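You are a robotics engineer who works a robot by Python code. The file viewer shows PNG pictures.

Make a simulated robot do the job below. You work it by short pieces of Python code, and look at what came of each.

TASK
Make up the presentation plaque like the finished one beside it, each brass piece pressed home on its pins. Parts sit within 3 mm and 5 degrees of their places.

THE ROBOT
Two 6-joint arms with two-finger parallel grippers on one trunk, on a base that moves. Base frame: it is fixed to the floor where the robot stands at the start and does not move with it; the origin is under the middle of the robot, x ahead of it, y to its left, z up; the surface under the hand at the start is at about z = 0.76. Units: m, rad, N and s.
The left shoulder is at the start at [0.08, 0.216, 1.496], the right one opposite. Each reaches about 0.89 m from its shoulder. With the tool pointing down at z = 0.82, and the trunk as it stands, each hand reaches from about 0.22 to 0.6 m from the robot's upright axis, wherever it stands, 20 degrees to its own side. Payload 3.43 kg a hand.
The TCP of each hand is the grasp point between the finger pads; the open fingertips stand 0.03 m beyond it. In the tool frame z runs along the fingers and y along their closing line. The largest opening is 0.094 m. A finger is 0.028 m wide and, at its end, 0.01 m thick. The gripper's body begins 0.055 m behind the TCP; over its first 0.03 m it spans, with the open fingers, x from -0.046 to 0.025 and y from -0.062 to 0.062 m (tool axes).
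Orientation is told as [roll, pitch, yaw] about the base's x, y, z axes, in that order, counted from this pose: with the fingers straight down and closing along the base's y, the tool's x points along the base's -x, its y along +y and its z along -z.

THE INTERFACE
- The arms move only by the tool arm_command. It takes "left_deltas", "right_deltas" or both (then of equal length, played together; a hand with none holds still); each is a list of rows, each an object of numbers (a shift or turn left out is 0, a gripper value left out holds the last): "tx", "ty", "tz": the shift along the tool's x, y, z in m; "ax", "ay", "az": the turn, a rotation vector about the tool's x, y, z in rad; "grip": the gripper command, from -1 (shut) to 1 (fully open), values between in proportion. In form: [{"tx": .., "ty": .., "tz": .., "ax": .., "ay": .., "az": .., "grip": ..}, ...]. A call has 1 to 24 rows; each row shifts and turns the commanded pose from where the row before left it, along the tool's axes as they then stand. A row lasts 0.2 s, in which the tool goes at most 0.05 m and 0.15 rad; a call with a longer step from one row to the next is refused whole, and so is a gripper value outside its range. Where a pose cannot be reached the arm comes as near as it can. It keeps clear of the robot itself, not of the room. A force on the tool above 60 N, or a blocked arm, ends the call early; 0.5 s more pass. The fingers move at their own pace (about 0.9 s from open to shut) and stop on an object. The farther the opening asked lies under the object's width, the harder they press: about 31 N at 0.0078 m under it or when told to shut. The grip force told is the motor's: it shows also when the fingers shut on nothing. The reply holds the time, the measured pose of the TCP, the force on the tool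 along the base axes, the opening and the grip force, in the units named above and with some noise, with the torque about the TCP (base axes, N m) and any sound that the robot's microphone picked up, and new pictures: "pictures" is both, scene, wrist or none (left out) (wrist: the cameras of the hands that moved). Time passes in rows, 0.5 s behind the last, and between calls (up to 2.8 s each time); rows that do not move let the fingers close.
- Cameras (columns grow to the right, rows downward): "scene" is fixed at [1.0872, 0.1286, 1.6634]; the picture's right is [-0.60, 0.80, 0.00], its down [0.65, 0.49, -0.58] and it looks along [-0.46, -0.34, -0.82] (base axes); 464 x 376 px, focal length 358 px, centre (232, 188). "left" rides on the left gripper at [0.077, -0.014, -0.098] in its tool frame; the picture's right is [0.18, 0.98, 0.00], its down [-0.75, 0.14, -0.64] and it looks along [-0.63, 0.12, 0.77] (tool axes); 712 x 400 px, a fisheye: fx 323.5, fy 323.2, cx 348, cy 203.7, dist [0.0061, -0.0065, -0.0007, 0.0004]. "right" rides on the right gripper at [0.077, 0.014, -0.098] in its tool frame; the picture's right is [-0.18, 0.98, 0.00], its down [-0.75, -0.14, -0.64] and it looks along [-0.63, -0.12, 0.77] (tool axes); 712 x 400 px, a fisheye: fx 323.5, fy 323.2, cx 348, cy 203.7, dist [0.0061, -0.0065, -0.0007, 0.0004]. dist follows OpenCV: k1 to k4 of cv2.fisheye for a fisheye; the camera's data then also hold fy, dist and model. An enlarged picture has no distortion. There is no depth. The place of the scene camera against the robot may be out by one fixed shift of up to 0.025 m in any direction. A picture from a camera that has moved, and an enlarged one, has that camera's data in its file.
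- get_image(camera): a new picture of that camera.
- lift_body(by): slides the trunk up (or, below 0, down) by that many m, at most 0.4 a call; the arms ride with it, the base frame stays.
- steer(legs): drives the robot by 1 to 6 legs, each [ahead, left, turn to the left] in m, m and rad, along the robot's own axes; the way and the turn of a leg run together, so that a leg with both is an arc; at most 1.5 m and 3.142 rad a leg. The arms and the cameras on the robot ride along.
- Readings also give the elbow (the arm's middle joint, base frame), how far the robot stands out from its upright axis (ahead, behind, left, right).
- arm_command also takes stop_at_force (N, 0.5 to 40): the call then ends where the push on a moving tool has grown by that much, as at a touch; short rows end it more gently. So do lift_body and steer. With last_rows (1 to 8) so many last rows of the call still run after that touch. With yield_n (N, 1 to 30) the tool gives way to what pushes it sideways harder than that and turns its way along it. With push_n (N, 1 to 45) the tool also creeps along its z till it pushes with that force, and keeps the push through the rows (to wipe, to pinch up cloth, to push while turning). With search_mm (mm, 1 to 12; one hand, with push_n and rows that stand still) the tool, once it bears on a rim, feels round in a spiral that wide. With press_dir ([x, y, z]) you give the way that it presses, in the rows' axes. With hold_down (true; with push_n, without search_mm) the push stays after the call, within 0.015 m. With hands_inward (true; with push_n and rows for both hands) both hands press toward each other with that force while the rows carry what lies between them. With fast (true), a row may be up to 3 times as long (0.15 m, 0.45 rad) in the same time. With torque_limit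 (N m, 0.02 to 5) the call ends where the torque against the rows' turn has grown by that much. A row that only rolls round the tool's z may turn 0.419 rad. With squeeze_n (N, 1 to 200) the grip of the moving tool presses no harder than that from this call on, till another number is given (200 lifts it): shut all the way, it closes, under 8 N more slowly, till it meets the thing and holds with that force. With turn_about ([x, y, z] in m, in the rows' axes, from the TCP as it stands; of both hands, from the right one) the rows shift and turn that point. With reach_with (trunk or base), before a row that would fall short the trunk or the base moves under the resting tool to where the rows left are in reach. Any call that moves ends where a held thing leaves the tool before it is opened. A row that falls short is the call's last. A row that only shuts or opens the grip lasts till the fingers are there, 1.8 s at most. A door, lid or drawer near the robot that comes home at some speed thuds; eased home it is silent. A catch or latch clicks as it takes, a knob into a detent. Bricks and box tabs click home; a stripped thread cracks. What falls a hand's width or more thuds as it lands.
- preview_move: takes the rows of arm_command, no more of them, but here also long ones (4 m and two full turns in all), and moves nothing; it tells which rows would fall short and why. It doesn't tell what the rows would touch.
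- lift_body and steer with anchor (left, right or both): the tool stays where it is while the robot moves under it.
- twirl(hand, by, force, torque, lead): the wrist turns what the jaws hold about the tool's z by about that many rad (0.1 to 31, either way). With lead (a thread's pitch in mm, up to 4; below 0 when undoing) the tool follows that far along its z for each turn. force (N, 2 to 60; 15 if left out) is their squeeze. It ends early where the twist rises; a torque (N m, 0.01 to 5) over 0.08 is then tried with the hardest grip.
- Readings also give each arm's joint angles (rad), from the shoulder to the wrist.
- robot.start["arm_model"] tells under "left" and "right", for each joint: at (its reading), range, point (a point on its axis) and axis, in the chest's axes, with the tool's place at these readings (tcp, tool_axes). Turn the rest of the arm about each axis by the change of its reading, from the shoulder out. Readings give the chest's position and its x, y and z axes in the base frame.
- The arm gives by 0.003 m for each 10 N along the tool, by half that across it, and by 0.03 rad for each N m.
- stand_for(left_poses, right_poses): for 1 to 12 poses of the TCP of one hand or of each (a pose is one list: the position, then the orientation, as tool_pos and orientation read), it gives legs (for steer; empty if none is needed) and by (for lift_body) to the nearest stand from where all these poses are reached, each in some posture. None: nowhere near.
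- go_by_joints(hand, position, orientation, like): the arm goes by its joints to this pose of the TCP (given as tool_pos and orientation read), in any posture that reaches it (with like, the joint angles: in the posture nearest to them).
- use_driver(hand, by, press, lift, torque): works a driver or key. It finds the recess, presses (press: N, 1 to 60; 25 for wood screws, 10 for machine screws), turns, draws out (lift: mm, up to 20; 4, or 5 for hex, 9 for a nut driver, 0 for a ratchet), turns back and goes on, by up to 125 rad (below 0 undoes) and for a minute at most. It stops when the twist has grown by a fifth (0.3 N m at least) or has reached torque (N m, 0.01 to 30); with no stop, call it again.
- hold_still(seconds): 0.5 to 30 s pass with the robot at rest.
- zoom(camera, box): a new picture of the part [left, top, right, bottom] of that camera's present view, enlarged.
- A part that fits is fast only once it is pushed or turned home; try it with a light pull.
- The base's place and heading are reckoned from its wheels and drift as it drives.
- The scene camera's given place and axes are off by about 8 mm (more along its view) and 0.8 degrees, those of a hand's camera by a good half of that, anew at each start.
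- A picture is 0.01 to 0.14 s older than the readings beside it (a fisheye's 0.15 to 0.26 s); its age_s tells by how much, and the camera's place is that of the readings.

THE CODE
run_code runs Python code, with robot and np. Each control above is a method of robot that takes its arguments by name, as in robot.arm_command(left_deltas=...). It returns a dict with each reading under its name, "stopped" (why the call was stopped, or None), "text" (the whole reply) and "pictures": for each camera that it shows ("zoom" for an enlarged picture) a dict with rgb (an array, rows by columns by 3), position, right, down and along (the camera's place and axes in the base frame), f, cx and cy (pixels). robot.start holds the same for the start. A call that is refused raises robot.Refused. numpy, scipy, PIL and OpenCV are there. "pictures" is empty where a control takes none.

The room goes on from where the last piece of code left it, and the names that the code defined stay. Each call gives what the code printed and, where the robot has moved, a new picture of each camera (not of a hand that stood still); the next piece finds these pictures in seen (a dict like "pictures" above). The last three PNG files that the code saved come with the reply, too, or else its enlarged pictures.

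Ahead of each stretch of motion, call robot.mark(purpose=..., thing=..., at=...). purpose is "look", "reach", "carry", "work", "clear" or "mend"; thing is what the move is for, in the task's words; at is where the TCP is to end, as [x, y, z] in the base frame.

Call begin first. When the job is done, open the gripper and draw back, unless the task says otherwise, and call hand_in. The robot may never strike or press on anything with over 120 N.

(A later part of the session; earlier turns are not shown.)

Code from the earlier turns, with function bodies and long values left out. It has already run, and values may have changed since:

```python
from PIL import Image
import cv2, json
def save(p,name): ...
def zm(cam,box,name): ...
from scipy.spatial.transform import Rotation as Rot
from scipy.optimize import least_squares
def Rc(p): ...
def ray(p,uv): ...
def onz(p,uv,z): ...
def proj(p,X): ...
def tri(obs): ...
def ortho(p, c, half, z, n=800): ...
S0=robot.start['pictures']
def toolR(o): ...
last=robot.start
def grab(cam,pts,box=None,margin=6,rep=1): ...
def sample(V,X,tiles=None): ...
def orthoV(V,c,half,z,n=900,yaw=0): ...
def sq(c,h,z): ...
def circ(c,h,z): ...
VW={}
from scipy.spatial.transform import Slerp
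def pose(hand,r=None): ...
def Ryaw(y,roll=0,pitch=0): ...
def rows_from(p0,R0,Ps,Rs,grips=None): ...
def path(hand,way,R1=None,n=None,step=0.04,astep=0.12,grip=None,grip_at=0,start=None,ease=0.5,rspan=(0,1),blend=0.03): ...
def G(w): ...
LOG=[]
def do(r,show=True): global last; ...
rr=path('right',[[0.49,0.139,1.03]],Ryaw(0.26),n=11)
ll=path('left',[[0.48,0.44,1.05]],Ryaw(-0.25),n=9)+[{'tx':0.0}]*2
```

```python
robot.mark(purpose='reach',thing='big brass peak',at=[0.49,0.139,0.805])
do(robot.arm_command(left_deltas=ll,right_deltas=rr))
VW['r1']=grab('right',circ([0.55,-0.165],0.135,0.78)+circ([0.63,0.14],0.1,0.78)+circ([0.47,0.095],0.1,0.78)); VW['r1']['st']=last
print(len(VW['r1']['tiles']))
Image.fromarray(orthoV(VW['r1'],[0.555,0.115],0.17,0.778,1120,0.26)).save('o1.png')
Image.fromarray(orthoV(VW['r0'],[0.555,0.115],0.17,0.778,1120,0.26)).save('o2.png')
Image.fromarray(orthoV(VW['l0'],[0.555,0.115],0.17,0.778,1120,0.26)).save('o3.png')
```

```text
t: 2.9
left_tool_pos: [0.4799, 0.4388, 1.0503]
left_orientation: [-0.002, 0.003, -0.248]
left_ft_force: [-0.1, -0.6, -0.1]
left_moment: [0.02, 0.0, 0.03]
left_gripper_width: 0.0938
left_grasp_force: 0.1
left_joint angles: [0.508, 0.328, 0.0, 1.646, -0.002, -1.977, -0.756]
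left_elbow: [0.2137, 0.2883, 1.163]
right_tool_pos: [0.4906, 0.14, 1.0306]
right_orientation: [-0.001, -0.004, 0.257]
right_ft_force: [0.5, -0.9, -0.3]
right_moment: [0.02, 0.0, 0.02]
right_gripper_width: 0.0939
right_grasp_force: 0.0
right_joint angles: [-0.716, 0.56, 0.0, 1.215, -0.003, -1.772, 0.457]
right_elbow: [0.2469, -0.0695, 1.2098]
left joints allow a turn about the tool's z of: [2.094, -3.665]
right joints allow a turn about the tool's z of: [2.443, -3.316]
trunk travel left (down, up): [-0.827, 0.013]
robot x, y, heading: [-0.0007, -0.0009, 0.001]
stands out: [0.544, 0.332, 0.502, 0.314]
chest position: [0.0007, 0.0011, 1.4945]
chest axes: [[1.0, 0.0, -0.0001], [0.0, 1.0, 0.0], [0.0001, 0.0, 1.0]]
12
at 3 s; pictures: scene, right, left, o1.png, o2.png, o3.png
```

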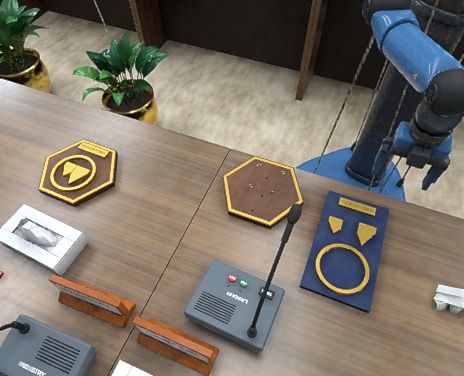

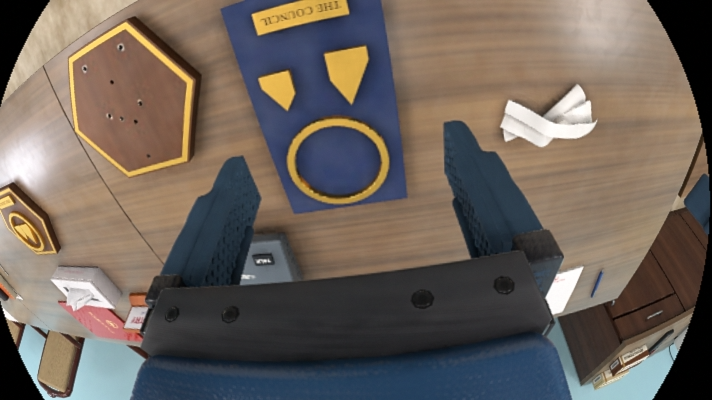

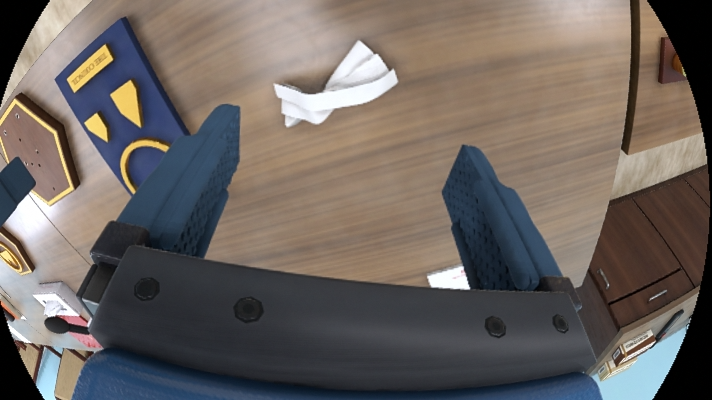

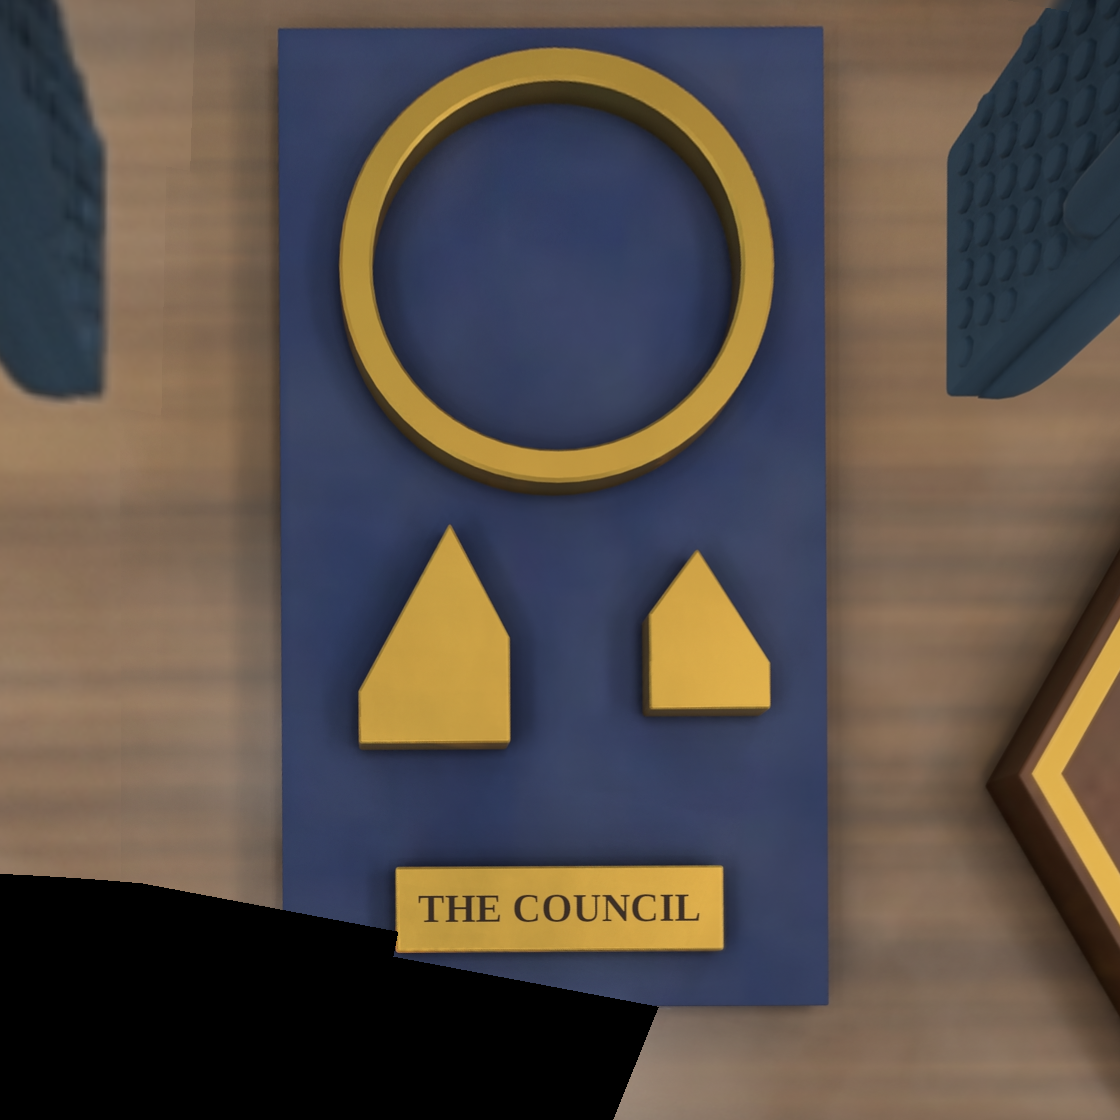

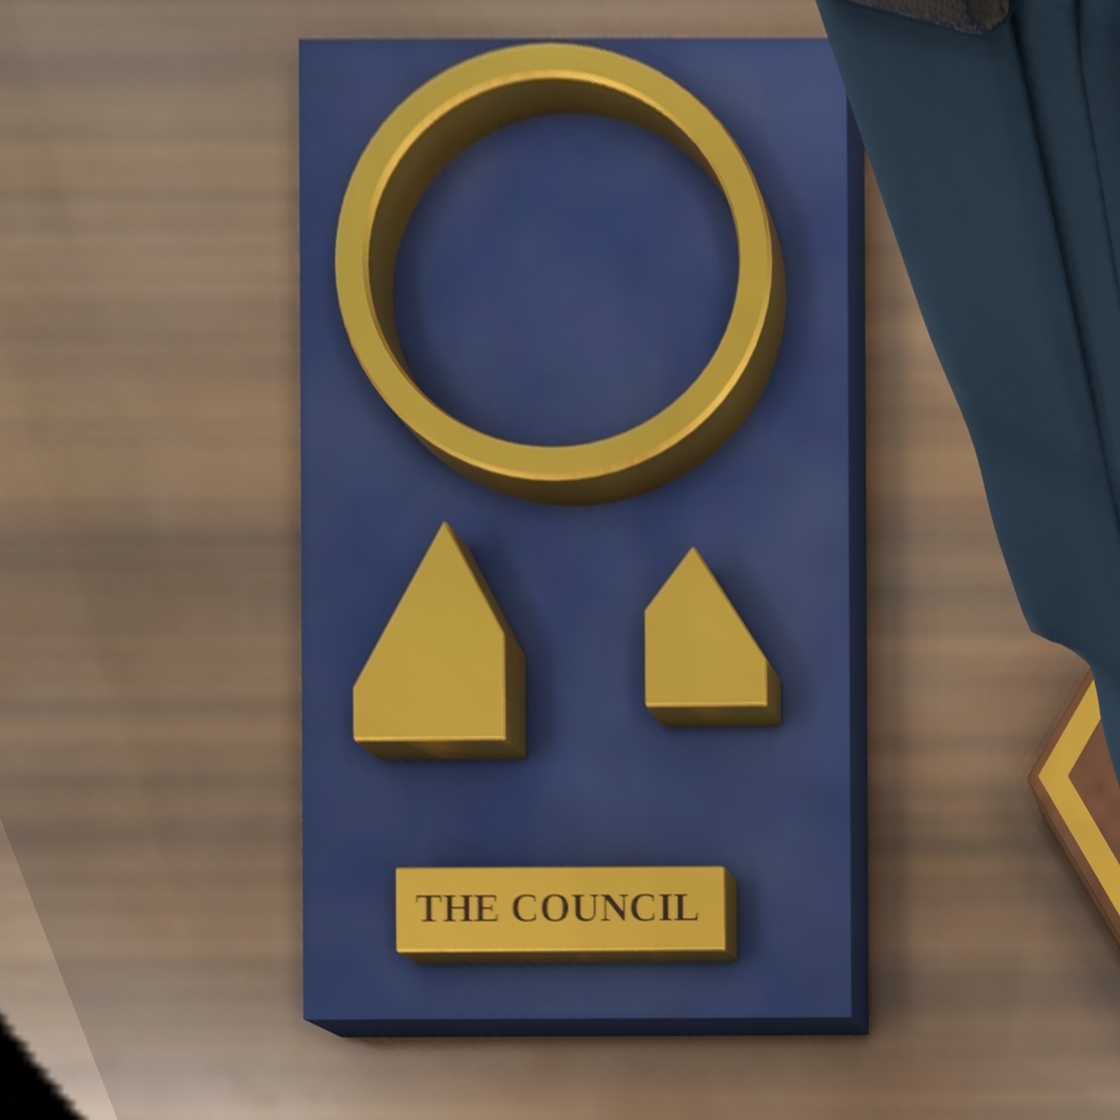

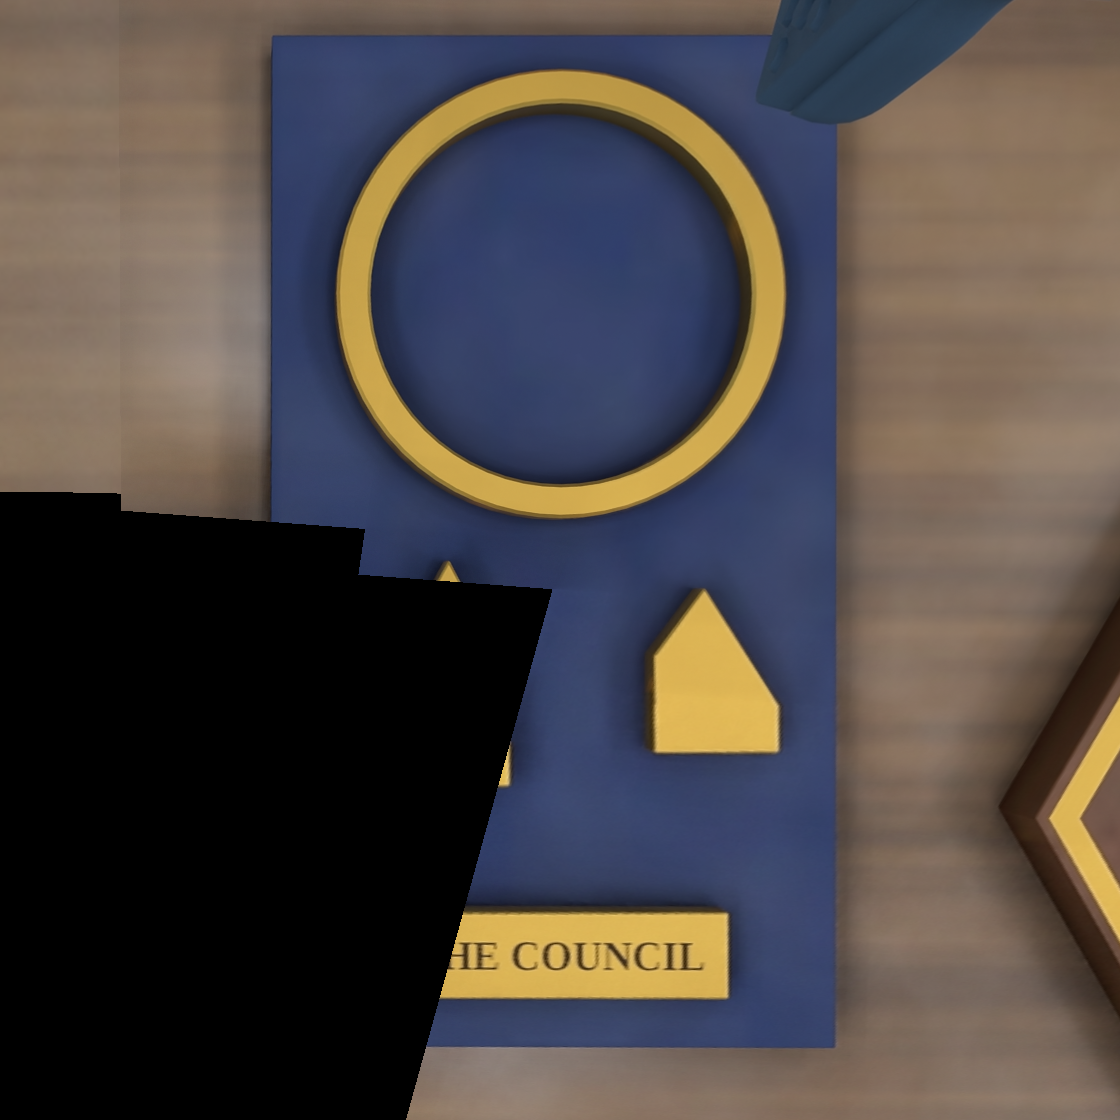

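```python
VW['l1']=grab('left',circ([0.55,-0.165],0.135,0.78)+circ([0.63,0.14],0.1,0.78)+circ([0.47,0.095],0.1,0.78)); VW['l1']['st']=last
do(robot.lift_body(by=-0.17))
VW['r2']=grab('right',circ([0.55,-0.165],0.135,0.78)+circ([0.63,0.14],0.1,0.78)+circ([0.47,0.095],0.1,0.78)); VW['r2']['st']=last
VW['l2']=grab('left',circ([0.55,-0.165],0.135,0.78)+circ([0.63,0.14],0.1,0.78)+circ([0.47,0.095],0.1,0.78)); VW['l2']['st']=last
print(len(VW['r2']['tiles']))
Image.fromarray(orthoV(VW['r2'],[0.555,0.115],0.17,0.778,1120,0.26)).save('o1.png')
```

```text
t: 5.5
left_tool_pos: [0.4806, 0.4374, 0.8807]
left_orientation: [0.0, 0.003, -0.248]
left_ft_force: [-0.7, -0.2, -1.1]
left_moment: [-0.04, -0.01, -0.02]
left_gripper_width: 0.0938
left_grasp_force: 0.0
left_joint angles: [0.506, 0.326, 0.0, 1.642, -0.002, -1.972, -0.756]
left_elbow: [0.2133, 0.2881, 0.9947]
right_tool_pos: [0.4909, 0.1396, 0.8622]
right_orientation: [-0.001, -0.006, 0.257]
right_ft_force: [0.2, -0.1, 0.6]
right_moment: [0.02, -0.04, 0.01]
right_gripper_width: 0.0939
right_grasp_force: 0.0
right_joint angles: [-0.716, 0.56, 0.0, 1.208, -0.003, -1.765, 0.457]
right_elbow: [0.2489, -0.0687, 1.0413]
trunk travel left (down, up): [-0.657, 0.183]
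robot x, y, heading: [-0.0007, -0.0009, 0.001]
stands out: [0.544, 0.332, 0.502, 0.314]
chest position: [-0.0008, 0.0004, 1.3278]
chest axes: [[1.0, 0.0, 0.0001], [0.0, 1.0, 0.0], [-0.0001, 0.0, 1.0]]
20
at 6 s; pictures: scene, right, left, o1.png
```

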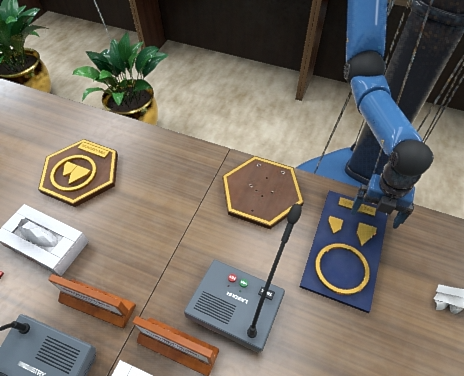

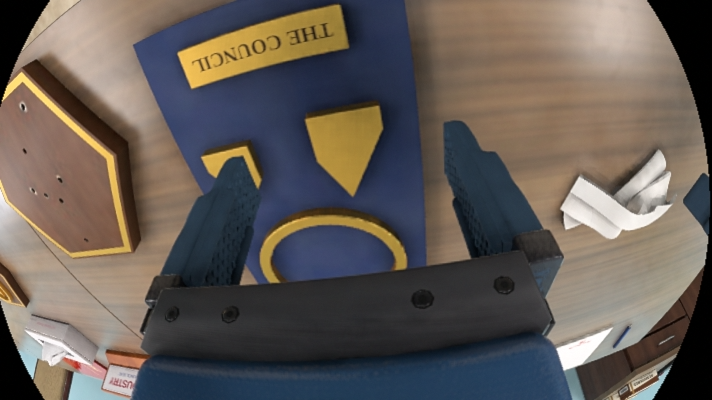

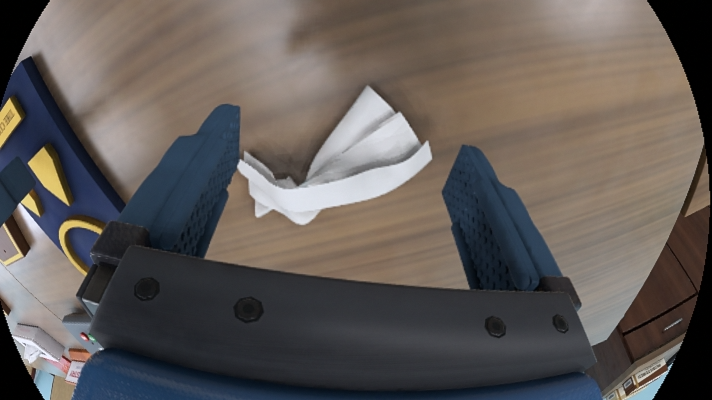

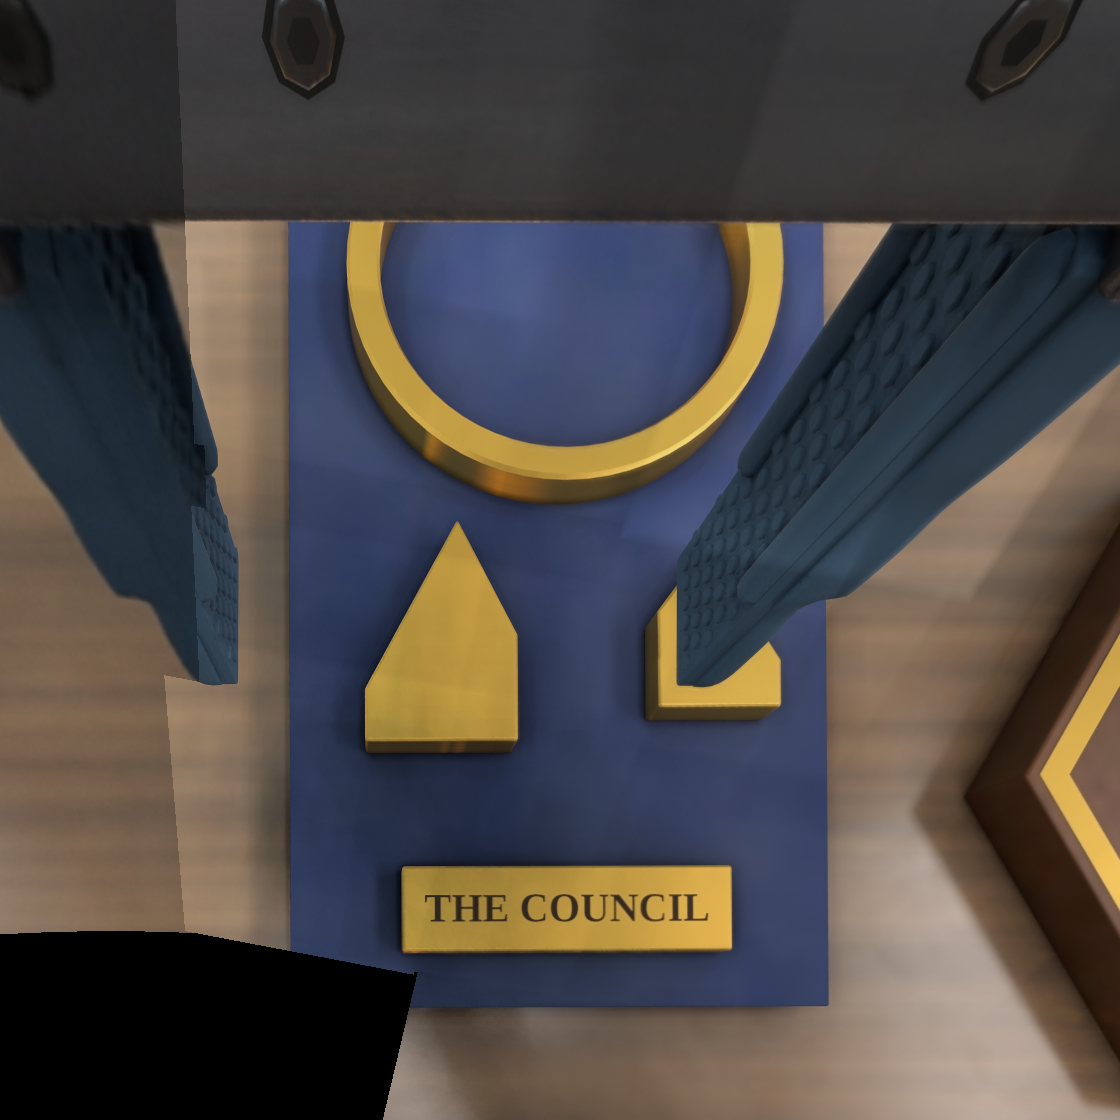

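```python
def px2(c,half,n,yaw,px):
    px=np.atleast_2d(np.array(px,float)); a=half-px[:,1]*2*half/(n-1); b=half-px[:,0]*2*half/(n-1)
    cs,sn=np.cos(yaw),np.sin(yaw)
    return np.c_[c[0]+cs*a-sn*b,c[1]+sn*a+cs*b]
for k in ['r0','r1','r2','l0','l1','l2']:
    V=VW[k]; p,R=pose(V['cam'],V['st'])
    print(k,(R.T@(V['p']['position']-p)).round(4),Rot.from_matrix(R.T@Rc(V['p'])).as_rotvec().round(4))
def tocam(V,X): 
    d=(X-V['p']['position'])@Rc(V['p']); return d/np.linalg.norm(d,axis=1)[:,None]
V=VW['r2']; p,R=pose('right',V['st'])
for px in [(237.5,684),(237.5,549),(677.5,684),(677.5,568)]:
    X=np.r_[px2([0.555,0.115],0.17,1120,0.26,px)[0],0.778]
    c=R.T@(V['p']['position']-p); d=R.T@(X-V['p']['position']); print((c+d*(0.03-c[2])/d[2]).round(4))
a=robot.zoom(camera='right',box=[190,130,290,230])['pictures']['zoom']; b=robot.zoom(camera='right',box=[420,100,520,200])['pictures']['zoom']
Image.fromarray(np.hstack([a['rgb'],b['rgb']])).save('f.png'); FA,FB=a,b
```

```text
r0 [ 0.0777  0.0164 -0.0964] [-0.5068 -0.6098  1.675 ]
r1 [ 0.0777  0.0155 -0.0963] [-0.5062 -0.6104  1.6744]
r2 [ 0.0768  0.0147 -0.0974] [-0.5017 -0.6087  1.6764]
l0 [ 0.0769 -0.0137 -0.0977] [-0.5803 -0.4799  1.325 ]
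l1 [ 0.0763 -0.0151 -0.0974] [-0.5804 -0.4811  1.3259]
l2 [ 0.0776 -0.0137 -0.0968] [-0.5785 -0.481   1.3256]
[0.0109 0.0449 0.03  ]
[-0.0177  0.0449  0.03  ]
[ 0.0107 -0.0489  0.03  ]
[-0.0139 -0.0487  0.03  ]
at 6 s; pictures: f.png
```

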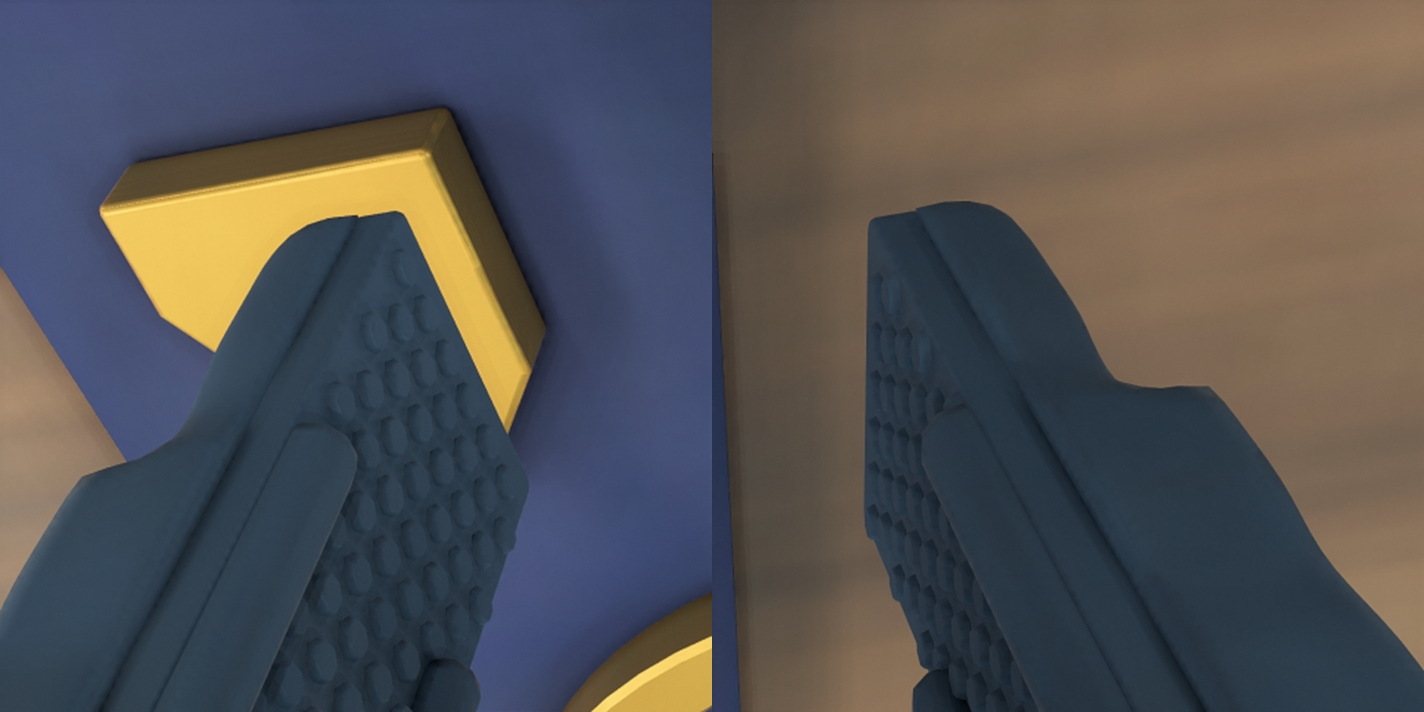

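```python
from scipy.ndimage import gaussian_filter1d
def samp_cam(V,C,X):
    """sample colours of world points X for a view whose corrected pose is C=(pos,R)"""
    Xn=V['p']['position']+((X-C[0])@C[1])@Rc(V['p']).T
    return sample(V,Xn)
def orthoC(V,C,c,half,z,n=900,yaw=0.26):
    s=np.linspace(half,-half,n); a,b=np.meshgrid(s,s,indexing='ij')
    cs,sn=np.cos(yaw),np.sin(yaw)
    X=np.c_[c[0]+cs*a.ravel()-sn*b.ravel(),c[1]+sn*a.ravel()+cs*b.ravel(),np.full(n*n,z)]
    return np.clip(samp_cam(V,C,X),0,255).astype(np.uint8).reshape(n,n,3)
def R2(y): return np.array([[np.cos(y),-np.sin(y)],[np.sin(y),np.cos(y)]])
def poly_pts(P,sp=0.002,mg=0.002):
    P=np.array(P); out=[];cen=P.mean(0)
    for i in range(len(P)):
        a,b=P[i],P[(i+1)%len(P)]; L=np.linalg.norm(b-a); t=(b-a)/L; nrm=np.array([t[1],-t[0]])
        if nrm@(a-cen)<0: nrm=-nrm
        for s in np.arange(mg,L-mg,sp): out.append((*(a+t*s),*nrm,i))
    return np.array(out)
def circ_pts(c,r,sgn=1,n=90):
    a=np.arange(n)*2*np.pi/n
    return np.c_[c[0]+r*np.cos(a),c[1]+r*np.sin(a),sgn*np.cos(a),sgn*np.sin(a),np.zeros(n)]
def isgold(c): return (c[...,0]>110)&(c[...,1]>0.68*c[...,0])&(c[...,2]<0.62*c[...,0])
def isblue(c): return (c[...,2]>c[...,0]*1.15)&(c[...,1]>c[...,0]*1.3)
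def find_edges(V,C,E,T,rng=0.0015,mode='gold',minG=12):
    """E: local pts (x,y,nx,ny,id); T=(R3,t3) local->world. returns kept E, cam rays"""
    s=np.arange(-rng-0.0006,rng+0.00061,0.00005); n=len(E)
    tg=np.c_[-E[:,3],E[:,2]]
    col=0
    for o in (-0.0003,0,0.0003):
        L=E[:,None,:2]+s[None,:,None]*E[:,None,2:4]+o*tg[:,None,:]
        X=np.concatenate([L,np.zeros((n,len(s),1))],2).reshape(-1,3)@T[0].T+T[1]
        col=col+samp_cam(V,C,X).reshape(n,len(s),3)/3
    if mode=='gold':
        g=-gaussian_filter1d(col[...,0]+col[...,1]-0.5*col[...,2],3,axis=1,order=1)
    else:
        g=np.linalg.norm(gaussian_filter1d(col,2.5,axis=1,order=1),axis=2)
    g[:,:12]=0; g[:,-12:]=0
    k=g.argmax(1); i=np.arange(n)
    ok=(k>12)&(k<len(s)-13)&(g[i,k]*8>minG)
    if mode=='gold':
        ok&=isgold(col[i,np.maximum(k-12,0)])&~isblue(col[i,np.minimum(k+12,len(s)-1)])
    ok&=col.sum(2).min(1)>3
    y0,y1,y2=g[i,np.maximum(k-1,0)],g[i,k],g[i,np.minimum(k+1,len(s)-1)]
    d=s[k]+0.00005*0.5*(y0-y2)/np.minimum(y0-2*y1+y2,-1e-9)
    L=E[:,:2]+d[:,None]*E[:,2:4]; X=np.c_[L,np.zeros(n)]@T[0].T+T[1]
    r=(X-C[0])@C[1]; r/=np.linalg.norm(r,axis=1)[:,None]
    return E[ok],r[ok],d[ok]
def toloc(C,rays,T):
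    o=T[0].T@(C[0]-T[1]); d=rays@C[1].T@T[0]
    return (o+d*(-o[2]/d[:,2])[:,None])[:,:2]
def poly_res(P,ids,L):
    P=np.array(P); ids=ids.astype(int); a=P[ids]; b=P[(ids+1)%len(P)]; t=b-a; t/=np.linalg.norm(t,axis=1)[:,None]
    return (L-a)[:,0]*t[:,1]-(L-a)[:,1]*t[:,0]
def TF(x,y,z,yaw,rx=0,ry=0): return (Rot.from_euler('xyz',[rx,ry,yaw]).as_matrix(),np.array([x,y,z]))
def C0(V): 
    U,_,Wt=np.linalg.svd(Rc(V['p'])); return (V['p']['position'].copy(),U@Wt)
# shapes: local frame u forward, v left, origin at base middle
def shapeP(s): w,hl,ha,va,hr=s; return np.array([[0,w/2],[0,-w/2],[hr,-w/2],[ha,va],[hl,w/2]])
def shapeR(s): w,h=s; return np.array([[-h/2,w/2],[-h/2,-w/2],[h/2,-w/2],[h/2,w/2]])
def hexa(r): a=np.arange(6)*np.pi/3+np.pi/2; return np.c_[r*np.cos(a),r*np.sin(a)]
M=dict(big=[0.0459,0.0152,0.0662,-0.0047,0.0318],small=[0.0366,0.0287,0.0482,0.004,0.014],plate=[0.0994,0.0255],ring=[0.0659,0.0559],hexr=[0.1113,0.1205])
f=lambda px:px2([0.555,0.115],0.17,1120,0.26,px)[0]
POS=dict(big=[*f((434.5,741.7)),0.26],small=[*f((710.2,708)),0.26],plate=[*f((559.7,908.7)),0.26],ring=[*f((556.7,265)),0.26])
print(POS)
def feats(name):
    if name in('big','small'): return [('p',poly_pts(shapeP(M[name]),0.0015))]
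    if name=='plate': return [('p',poly_pts(shapeR(M[name]),0.002))]
    if name=='ring': return [('o',circ_pts([0,0],M['ring'][0],1,120)),('i',circ_pts([0,0],M['ring'][1],-1,120))]
    if name=='hex':
        Ei=poly_pts(hexa(M['hexr'][0]),0.004,0.004); Ei[:,2:4]*=-1
        return [('i',Ei),('o',poly_pts(hexa(M['hexr'][1]),0.004,0.004))]
def resid(name,kind,E,L,M):
    if name in('big','small'): return poly_res(shapeP(M[name]),E[:,4],L)
    if name=='plate': return poly_res(shapeR(M[name]),E[:,4],L)
    if name=='ring': return np.linalg.norm(L,axis=1)-M['ring'][0 if kind=='o' else 1]
    if name=='hex': return poly_res(hexa(M['hexr'][0 if kind=='i' else 1]),E[:,4],L)
def fit2d(V,C,name,x,z,rngs=(0.004,0.002,0.001),scale=False):
    x=np.array(list(x)+[z])
    for rng in rngs:
        T=TF(x[0],x[1],x[3],x[2]); ob=[(k,)+find_edges(V,C,E,T,rng)[:2] for k,E in feats(name)]
        x0=x.copy()
        def fn(q):
            T=TF(q[0],q[1],q[3],q[2])
            return np.r_[np.concatenate([resid(name,k,E,toloc(C,r,T),M) for k,E,r in ob])/0.0002,(q[2]-x0[2])*(1e3 if name=='ring' else 1),(q[3]-z)*(10 if scale else 1e6)]
        so=least_squares(fn,x,loss='soft_l1' if rng>0.0015 else 'cauchy',x_scale=[1e-3,1e-3,1e-2,1e-3]); x=so.x
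    return x,ob,np.median(np.abs(so.fun))*0.2,len(so.fun)
OBS={}
for k in ['r1','r0','r2']:
    for nme in POS:
        x,ob,e,n=fit2d(VW[k],C0(VW[k]),nme,POS[nme],0.778); OBS[k,nme]=ob; print(k,nme,x.round(4),round(e,3),n)
    x,ob,e,n=fit2d(VW[k],C0(VW[k]),'hex',[0.5545,-0.160,0.26],0.778,(0.005,0.003,0.0015),scale=True); OBS[k,'hex']=ob; print(k,'hex',x.round(4),round(e,3),n)
Image.fromarray(np.hstack([orthoV(VW[k],[0.5545,-0.16],0.14,0.778,600,0.26) for k in ['r0','r1','r2']])).save('o1.png')
```

```text
{'big': [np.float64(0.4917365059688174), np.float64(0.13747180343351348), 0.26], 'small': [np.float64(0.5231673488130819), np.float64(0.05915023524156287), 0.26], 'plate': [np.float64(0.45247983213009313), np.float64(0.08766454487617073), 0.26], 'ring': [np.float64(0.6412554850984875), np.float64(0.13882616525482175), 0.26]}
r1 big [0.492  0.1378 0.2613 0.778 ] 0.091 118
r1 small [0.5234 0.0596 0.2592 0.778 ] 0.092 87
r1 plate [0.4527 0.0879 0.2663 0.778 ] 0.074 118
r1 ring [0.6413 0.139  0.26   0.778 ] 0.148 242
r1 hex [ 0.5611 -0.1572  0.2655  0.7763] 0.114 332
r0 big [0.4919 0.1391 0.2698 0.778 ] 0.16 118
r0 small [0.5235 0.0607 0.2691 0.778 ] 0.121 87
r0 plate [0.4525 0.0877 0.2667 0.778 ] 0.066 120
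r0 ring [0.6417 0.1403 0.26   0.778 ] 0.327 242
r0 hex [ 0.5604 -0.1586  0.2646  0.7778] 0.089 286
r2 big [0.4934 0.1361 0.2561 0.778 ] 0.069 118
r2 small [0.5243 0.0569 0.2703 0.778 ] 0.044 56
r2 plate [0.4534 0.0854 0.2652 0.778 ] 0.118 115
r2 ring [0.6426 0.1365 0.26   0.778 ] 0.146 138
r2 hex [ 0.5609 -0.1595  0.2644  0.7777] 0.183 300
at 6 s; pictures: o1.png
```

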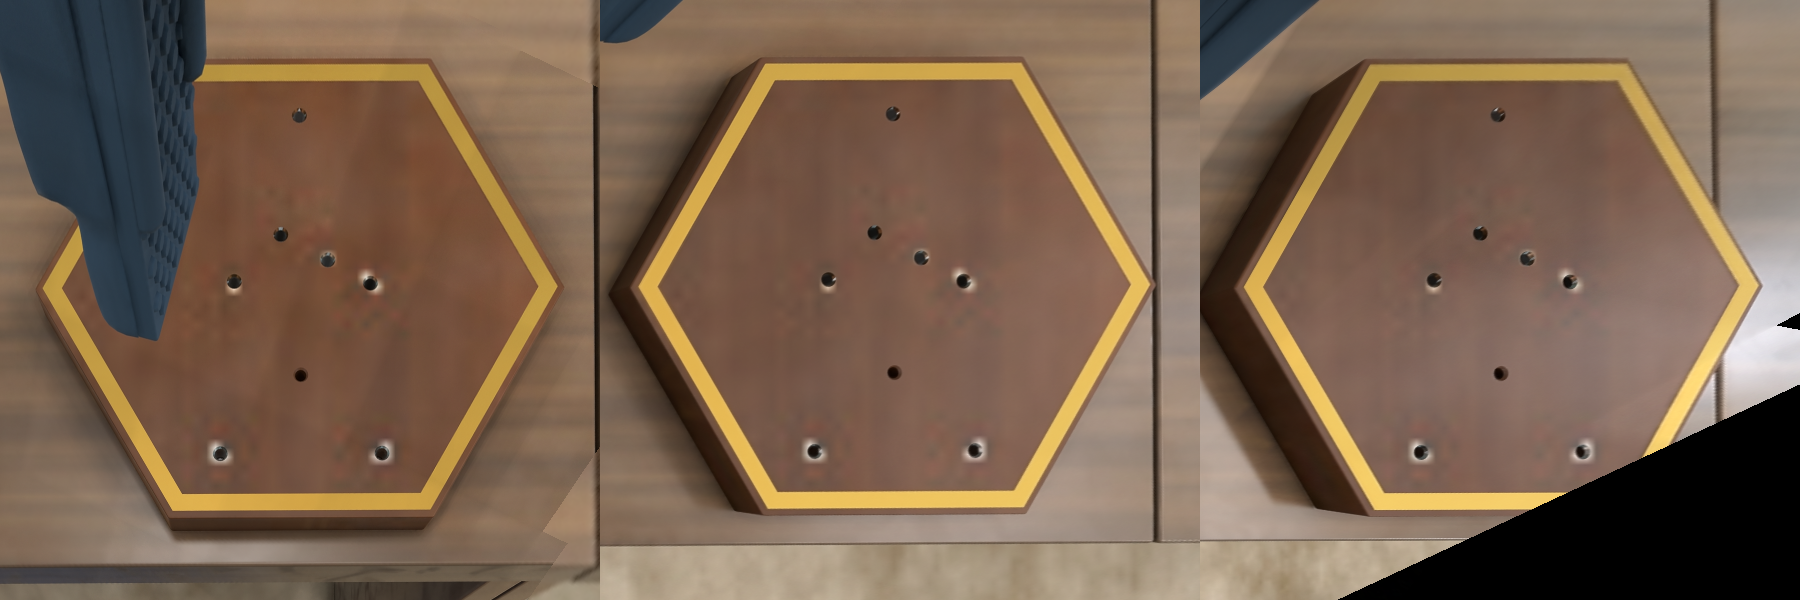

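```python
POS={n:list(fit2d(VW['r1'],C0(VW['r1']),n,POS[n],0.778)[0][:3]) for n in ['big','small','plate','ring']}
POS['hex']=[0.5605,-0.1586,0.265]
def addobs(k,name,guess,z=0.778,rngs=(0.006,0.003,0.0012),scale=True):
    x,ob,e,n=fit2d(VW[k],C0(VW[k]),name,guess,z,rngs,scale=scale); print(k,name,x.round(4),round(e,3),n)
    OBS[k,name]=ob; return x
g=lambda px:px2([0.54,0.115],0.17,1120,0.26,px)[0]
addobs('s_pad','big',[*g((419,791)),0.26],0.795,(0.01,0.006,0.003,0.0012))
Image.fromarray(np.hstack([orthoV(VW['s_pad'],[0.555,0.115],0.17,0.8,560,0.26),orthoV(VW['s_emp'],[0.5605,-0.1586],0.17,0.8,560,0.26),orthoV(VW['s_fin'],[0.825,-0.66],0.17,0.8,560,0.26)])).save('o1.png')
Image.fromarray(np.hstack([orthoV(VW['l1'],[0.555,0.115],0.17,0.778,560,0.26),orthoV(VW['l1'],[0.5605,-0.1586],0.17,0.778,560,0.26),orthoV(VW['l0'],[0.5605,-0.1586],0.17,0.778,560,0.26)])).save('o2.png')
```

```text
s_pad big [0.4917 0.138  0.2495 0.8232] 0.078 118
at 6 s; pictures: o1.png, o2.png
```

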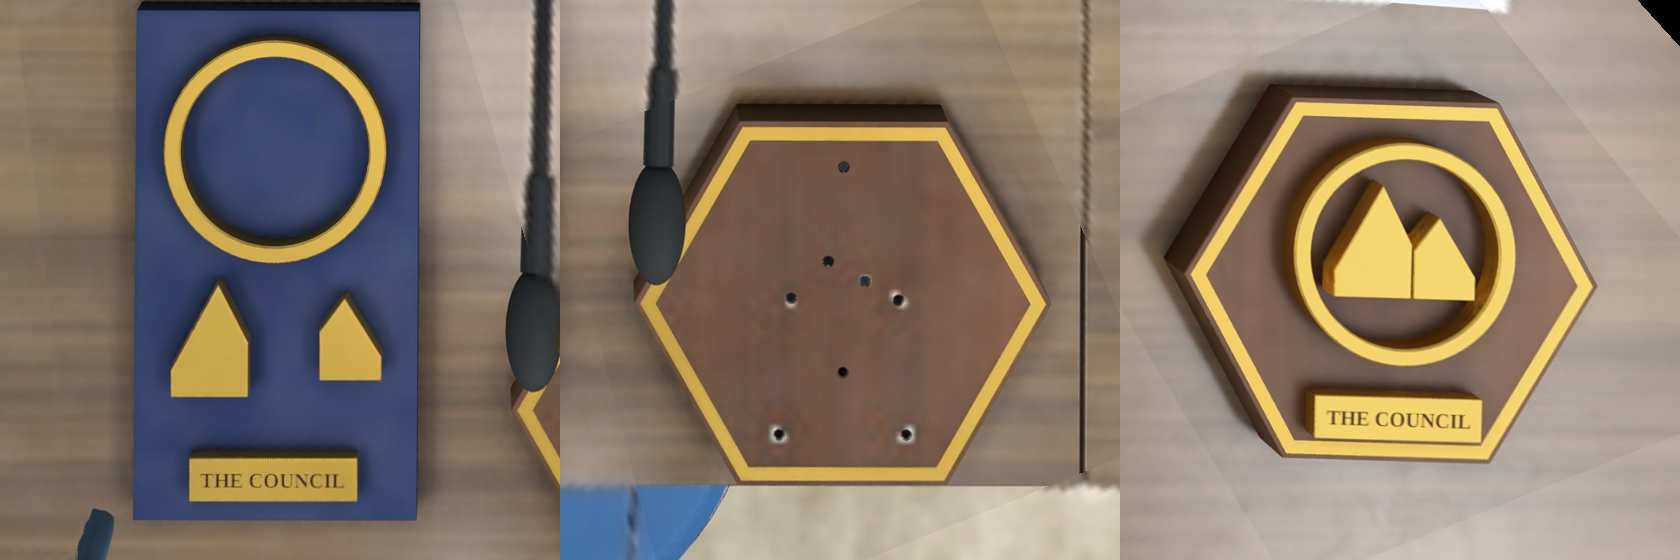

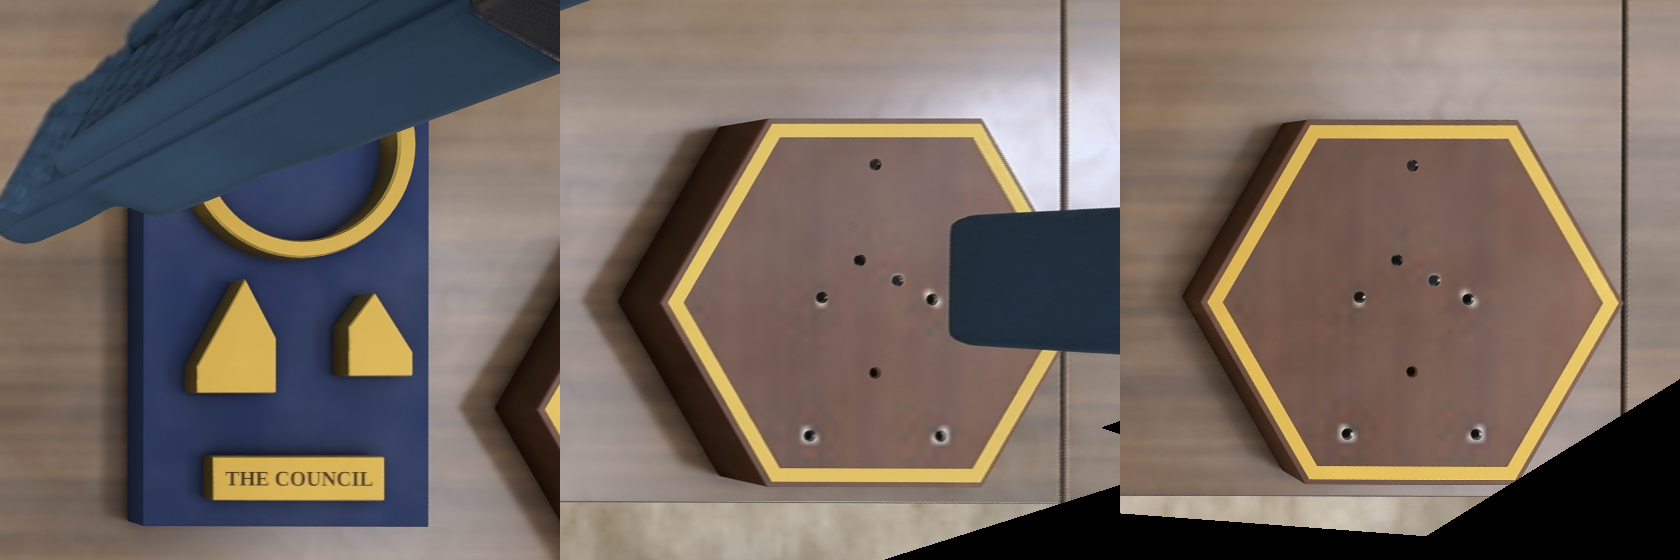

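```python
def gp(c,px): return px2(c,0.17,560,0.26,px)[0]
cp=[0.555,0.115]; ch=[0.5605,-0.1586]; cf=[0.825,-0.66]
R_=(0.004,0.002,0.0012)
addobs('s_pad','big',[*gp(cp,(209.5,397)),0.255],0.8,R_)
addobs('s_pad','small',[*gp(cp,(350.5,380)),0.255],0.8,R_)
addobs('s_pad','plate',[*gp(cp,(273,479.5)),0.255],0.8,R_)
addobs('s_pad','ring',[*gp(cp,(275,151)),0.255],0.8,R_)
addobs('s_emp','hex',[*gp(ch,(283,304)),0.255],0.8,R_)
FIN={}
FIN['hex']=addobs('s_fin','hex',[*gp(cf,(273,280)),0.23],0.8,R_)
FIN['big']=addobs('s_fin','big',[*gp(cf,(253,297.5)),0.23],0.8,R_)
FIN['small']=addobs('s_fin','small',[*gp(cf,(324,299.5)),0.23],0.8,R_)
FIN['plate']=addobs('s_fin','plate',[*gp(cf,(278,419.5)),0.23],0.8,R_)
FIN['ring']=addobs('s_fin','ring',[*gp(cf,(286,254)),0.23],0.8,R_)
addobs('l1','big',[*gp(cp,(236,392)),0.26],0.778,R_)
addobs('l1','small',[*gp(cp,(380.5,376)),0.26],0.778,R_)
addobs('l1','plate',[*gp(cp,(298.5,478.5)),0.26],0.778,R_)
addobs('l1','hex',[*gp(ch,(314.5,302)),0.26],0.778,R_)
addobs('l0','hex',[*gp(ch,(293,302)),0.26],0.778,R_)
addobs('l0','ring',[*gp(cp,(281,147)),0.26],0.778,R_)
addobs('l0','small',[*gp(cp,(358,376)),0.26],0.778,R_)
```

```text
s_pad big [0.4916 0.138  0.2495 0.8232] 0.079 118
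s_pad small [0.5246 0.0601 0.2471 0.8261] 0.064 87
s_pad plate [0.4533 0.0888 0.2606 0.8224] 0.044 120
s_pad ring [0.6416 0.1378 0.255  0.8224] 0.132 242
s_emp hex [ 0.5612 -0.1565  0.2541  0.8229] 0.167 320
s_fin hex [ 0.8283 -0.64    0.2349  0.8168] 0.194 332
s_fin big [ 0.8175 -0.6263  0.2307  0.8222] 0.043 118
s_fin small [ 0.8271 -0.6676  0.2264  0.8223] 0.039 87
s_fin plate [ 0.7506 -0.6628  0.232   0.819 ] 0.047 120
s_fin ring [ 0.8468 -0.6391  0.23    0.8216] 0.2 240
l1 big [0.4778 0.1389 0.2556 0.7962] 0.036 118
l1 small [0.5078 0.0638 0.2512 0.799 ] 0.041 87
l1 plate [0.4403 0.0802 0.2596 0.7864] 0.041 120
l1 hex [ 0.5511 -0.1626  0.2555  0.7898] 0.023 77
l0 hex [ 0.5483 -0.1563  0.2572  0.7921] 0.147 332
l0 ring [0.6294 0.1378 0.26   0.7914] 0.069 235
l0 small [0.5111 0.0592 0.254  0.7916] 0.102 87
at 6 s; pictures: none, as the robot has not moved
```

```python
def rv(v): return Rot.from_rotvec(v).as_matrix()
def corr(C,d): return (C[0]+C[1]@d[:3],C[1]@rv(d[3:]))
class PS:
    def __init__(s): s.k={};s.x=[]
    def add(s,n,v): v=list(np.ravel(v)); s.k[n]=slice(len(s.x),len(s.x)+len(v)); s.x+=v
    def get(s,x): return {n:x[i] for n,i in s.k.items()}
def camof(k,D):
    V=VW[k]; C=corr(C0(V),D['m_'+V['cam']])
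    return corr(C,D['v_'+k]) if 'v_'+k in D else C
def objT(k,n,D):
    if k=='s_fin':
        q=D['f_'+n]; return TF(q[0],q[1],D['z'][1]+(0 if n=='hex' else D['z'][2]),q[2])
    q=D['p_'+n]; return TF(q[0],q[1],D['z'][1] if n=='hex' else D['z'][0],q[2])
def runBA(D0=None,extra=None):
    ps=PS()
    for c in('right','left','scene'): ps.add('m_'+c,np.zeros(6))
    for k in sorted({k for k,n in OBS if VW[k]['cam']!='scene'}): ps.add('v_'+k,np.zeros(6))
    for n in POS: ps.add('p_'+n,POS[n]); ps.add('f_'+n,FIN[n][:3])
    for n in M: ps.add(n,M[n])
    ps.add('z',[0.778,0.778,0.008])
    x0=np.array(ps.x)
    if D0:
        for n in D0:
            if n in ps.k: x0[ps.k[n]]=D0[n]
    def fn(x,parts=False):
        D=ps.get(x); out={}
        for (k,n),ob in OBS.items():
            C=camof(k,D); T=objT(k,n,D)
            r=np.concatenate([resid(n,kk,E,toloc(C,rr_,T),D) for kk,E,rr_ in ob])/0.00015
            out[k,n]=np.sign(r)*np.sqrt(np.log1p(r*r))*min(1,np.sqrt(25/len(r)))
        if parts: return out
        pr=[]
        for c in('right','left'): pr+=list(D['m_'+c]/np.r_[[0.003]*3,[0.006]*3])
        pr+=list(D['m_scene']/np.r_[[0.02]*3,[0.012]*3])
        for n in D:
            if n.startswith('v_'): pr+=list(D[n]/np.r_[[0.0005]*3,[0.0015]*3])
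        pr+=[(D['p_ring'][2]-0.26)*1e3,(D['f_ring'][2]-0.23)*1e3,(D['z'][2]-0.008)/0.001]
        if extra: pr+=list(extra(D))
        return np.r_[np.concatenate(list(out.values())),pr]
    so=least_squares(fn,x0,x_scale=1e-3,max_nfev=60)
    D=ps.get(so.x); cov=np.linalg.pinv(so.jac.T@so.jac); SD=ps.get(np.sqrt(np.diag(cov)))
    return D,SD,{k:round(float(np.sqrt(np.mean(v**2))),2) for k,v in fn(so.x,True).items()}
D,SD,rs=runBA()
np.set_printoptions(suppress=True,linewidth=160)
for n in D: print(n,(D[n]*1000).round(1),(SD[n]*1000).round(1))
print(rs)
```

```text
m_right [ 3.2 -1.  -8.8 -3.4  0.1 -1.7] [1.6 1.8 1.9 0.9 1.3 1.5]
m_left [-0.9  0.8  7.4  1.7  8.  -2.1] [1.6 1.8 1.9 1.2 1.4 1.6]
m_scene [ 18.5  13.9  31.6  -5.1 -13.2  -5.1] [2.  2.  2.3 0.6 1.  1.3]
v_l0 [-0.1  0.1 -0.3 -0.2  0.3 -0.2] [0.5 0.4 0.4 1.1 1.1 1.1]
v_l1 [ 0.1 -0.1  0.5  0.3  0.2  0.1] [0.5 0.4 0.4 1.1 1.1 1.1]
v_r0 [ 0.1 -0.3  0.4 -0.  -0.5  0.5] [0.5 0.4 0.4 0.9 0.9 0.9]
v_r1 [-0.4  0.4 -0.3  1.3 -1.5 -0.8] [0.3 0.3 0.3 0.9 0.9 0.9]
v_r2 [ 0.4 -0.1 -0.4 -1.5  2.   0.3] [0.3 0.4 0.3 0.9 0.9 0.9]
p_big [485.1 139.  268.4] [1.5 1.6 2.6]
f_big [ 818.4 -618.   241.7] [2.3 2.3 3.4]
p_small [516.5  61.5 269.5] [1.6 1.6 2.8]
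f_small [ 828.3 -659.2  242.8] [2.3 2.4 4.3]
p_plate [446.6  89.8 268.1] [1.5 1.6 1.9]
f_plate [ 753.7 -651.5  240.4] [2.3 2.3 2.1]
p_ring [633.8 140.6 260. ] [1.6 1.7 1. ]
f_ring [ 847.9 -629.9  230. ] [2.3 2.3 1. ]
p_hex [ 555.3 -154.8  265.8] [1.7 1.7 1.7]
f_hex [ 828.9 -633.5  237.9] [2.3 2.3 1.9]
big [45.6 15.8 66.2 -5.  31.6] [0.1 0.1 0.1 0.1 0.2]
small [36.6 28.7 48.3  3.5 13.6] [0.1 0.2 0.1 0.1 0.1]
plate [98.8 25.2] [0.2 0.1]
ring [65.6 55.6] [0.1 0.1]
hexr [111.2 120.3] [0.2 0.2]
z [787.8 785.    7.5] [2.2 2.2 0.5]
{('r1', 'big'): 0.24, ('r1', 'small'): 0.38, ('r1', 'plate'): 0.46, ('r1', 'ring'): 0.23, ('r1', 'hex'): 0.1, ('r0', 'big'): 0.2, ('r0', 'small'): 0.36, ('r0', 'plate'): 0.87, ('r0', 'ring'): 0.3, ('r0', 'hex'): 0.08, ('r2', 'big'): 0.15, ('r2', 'small'): 0.24, ('r2', 'plate'): 0.34, ('r2', 'ring'): 0.23, ('r2', 'hex'): 0.09, ('s_pad', 'big'): 0.37, ('s_pad', 'small'): 0.33, ('s_pad', 'plate'): 0.94, ('s_pad', 'ring'): 0.37, ('s_emp', 'hex'): 0.1, ('s_fin', 'hex'): 0.12, ('s_fin', 'big'): 0.23, ('s_fin', 'small'): 0.31, ('s_fin', 'plate'): 0.21, ('s_fin', 'ring'): 0.28, ('l1', 'big'): 0.18, ('l1', 'small'): 0.42, ('l1', 'plate'): 0.57, ('l1', 'hex'): 0.2, ('l0', 'hex'): 0.08, ('l0', 'ring'): 0.32, ('l0', 'small'): 0.45}
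at 6 s; pictures: none, as the robot has not moved
```

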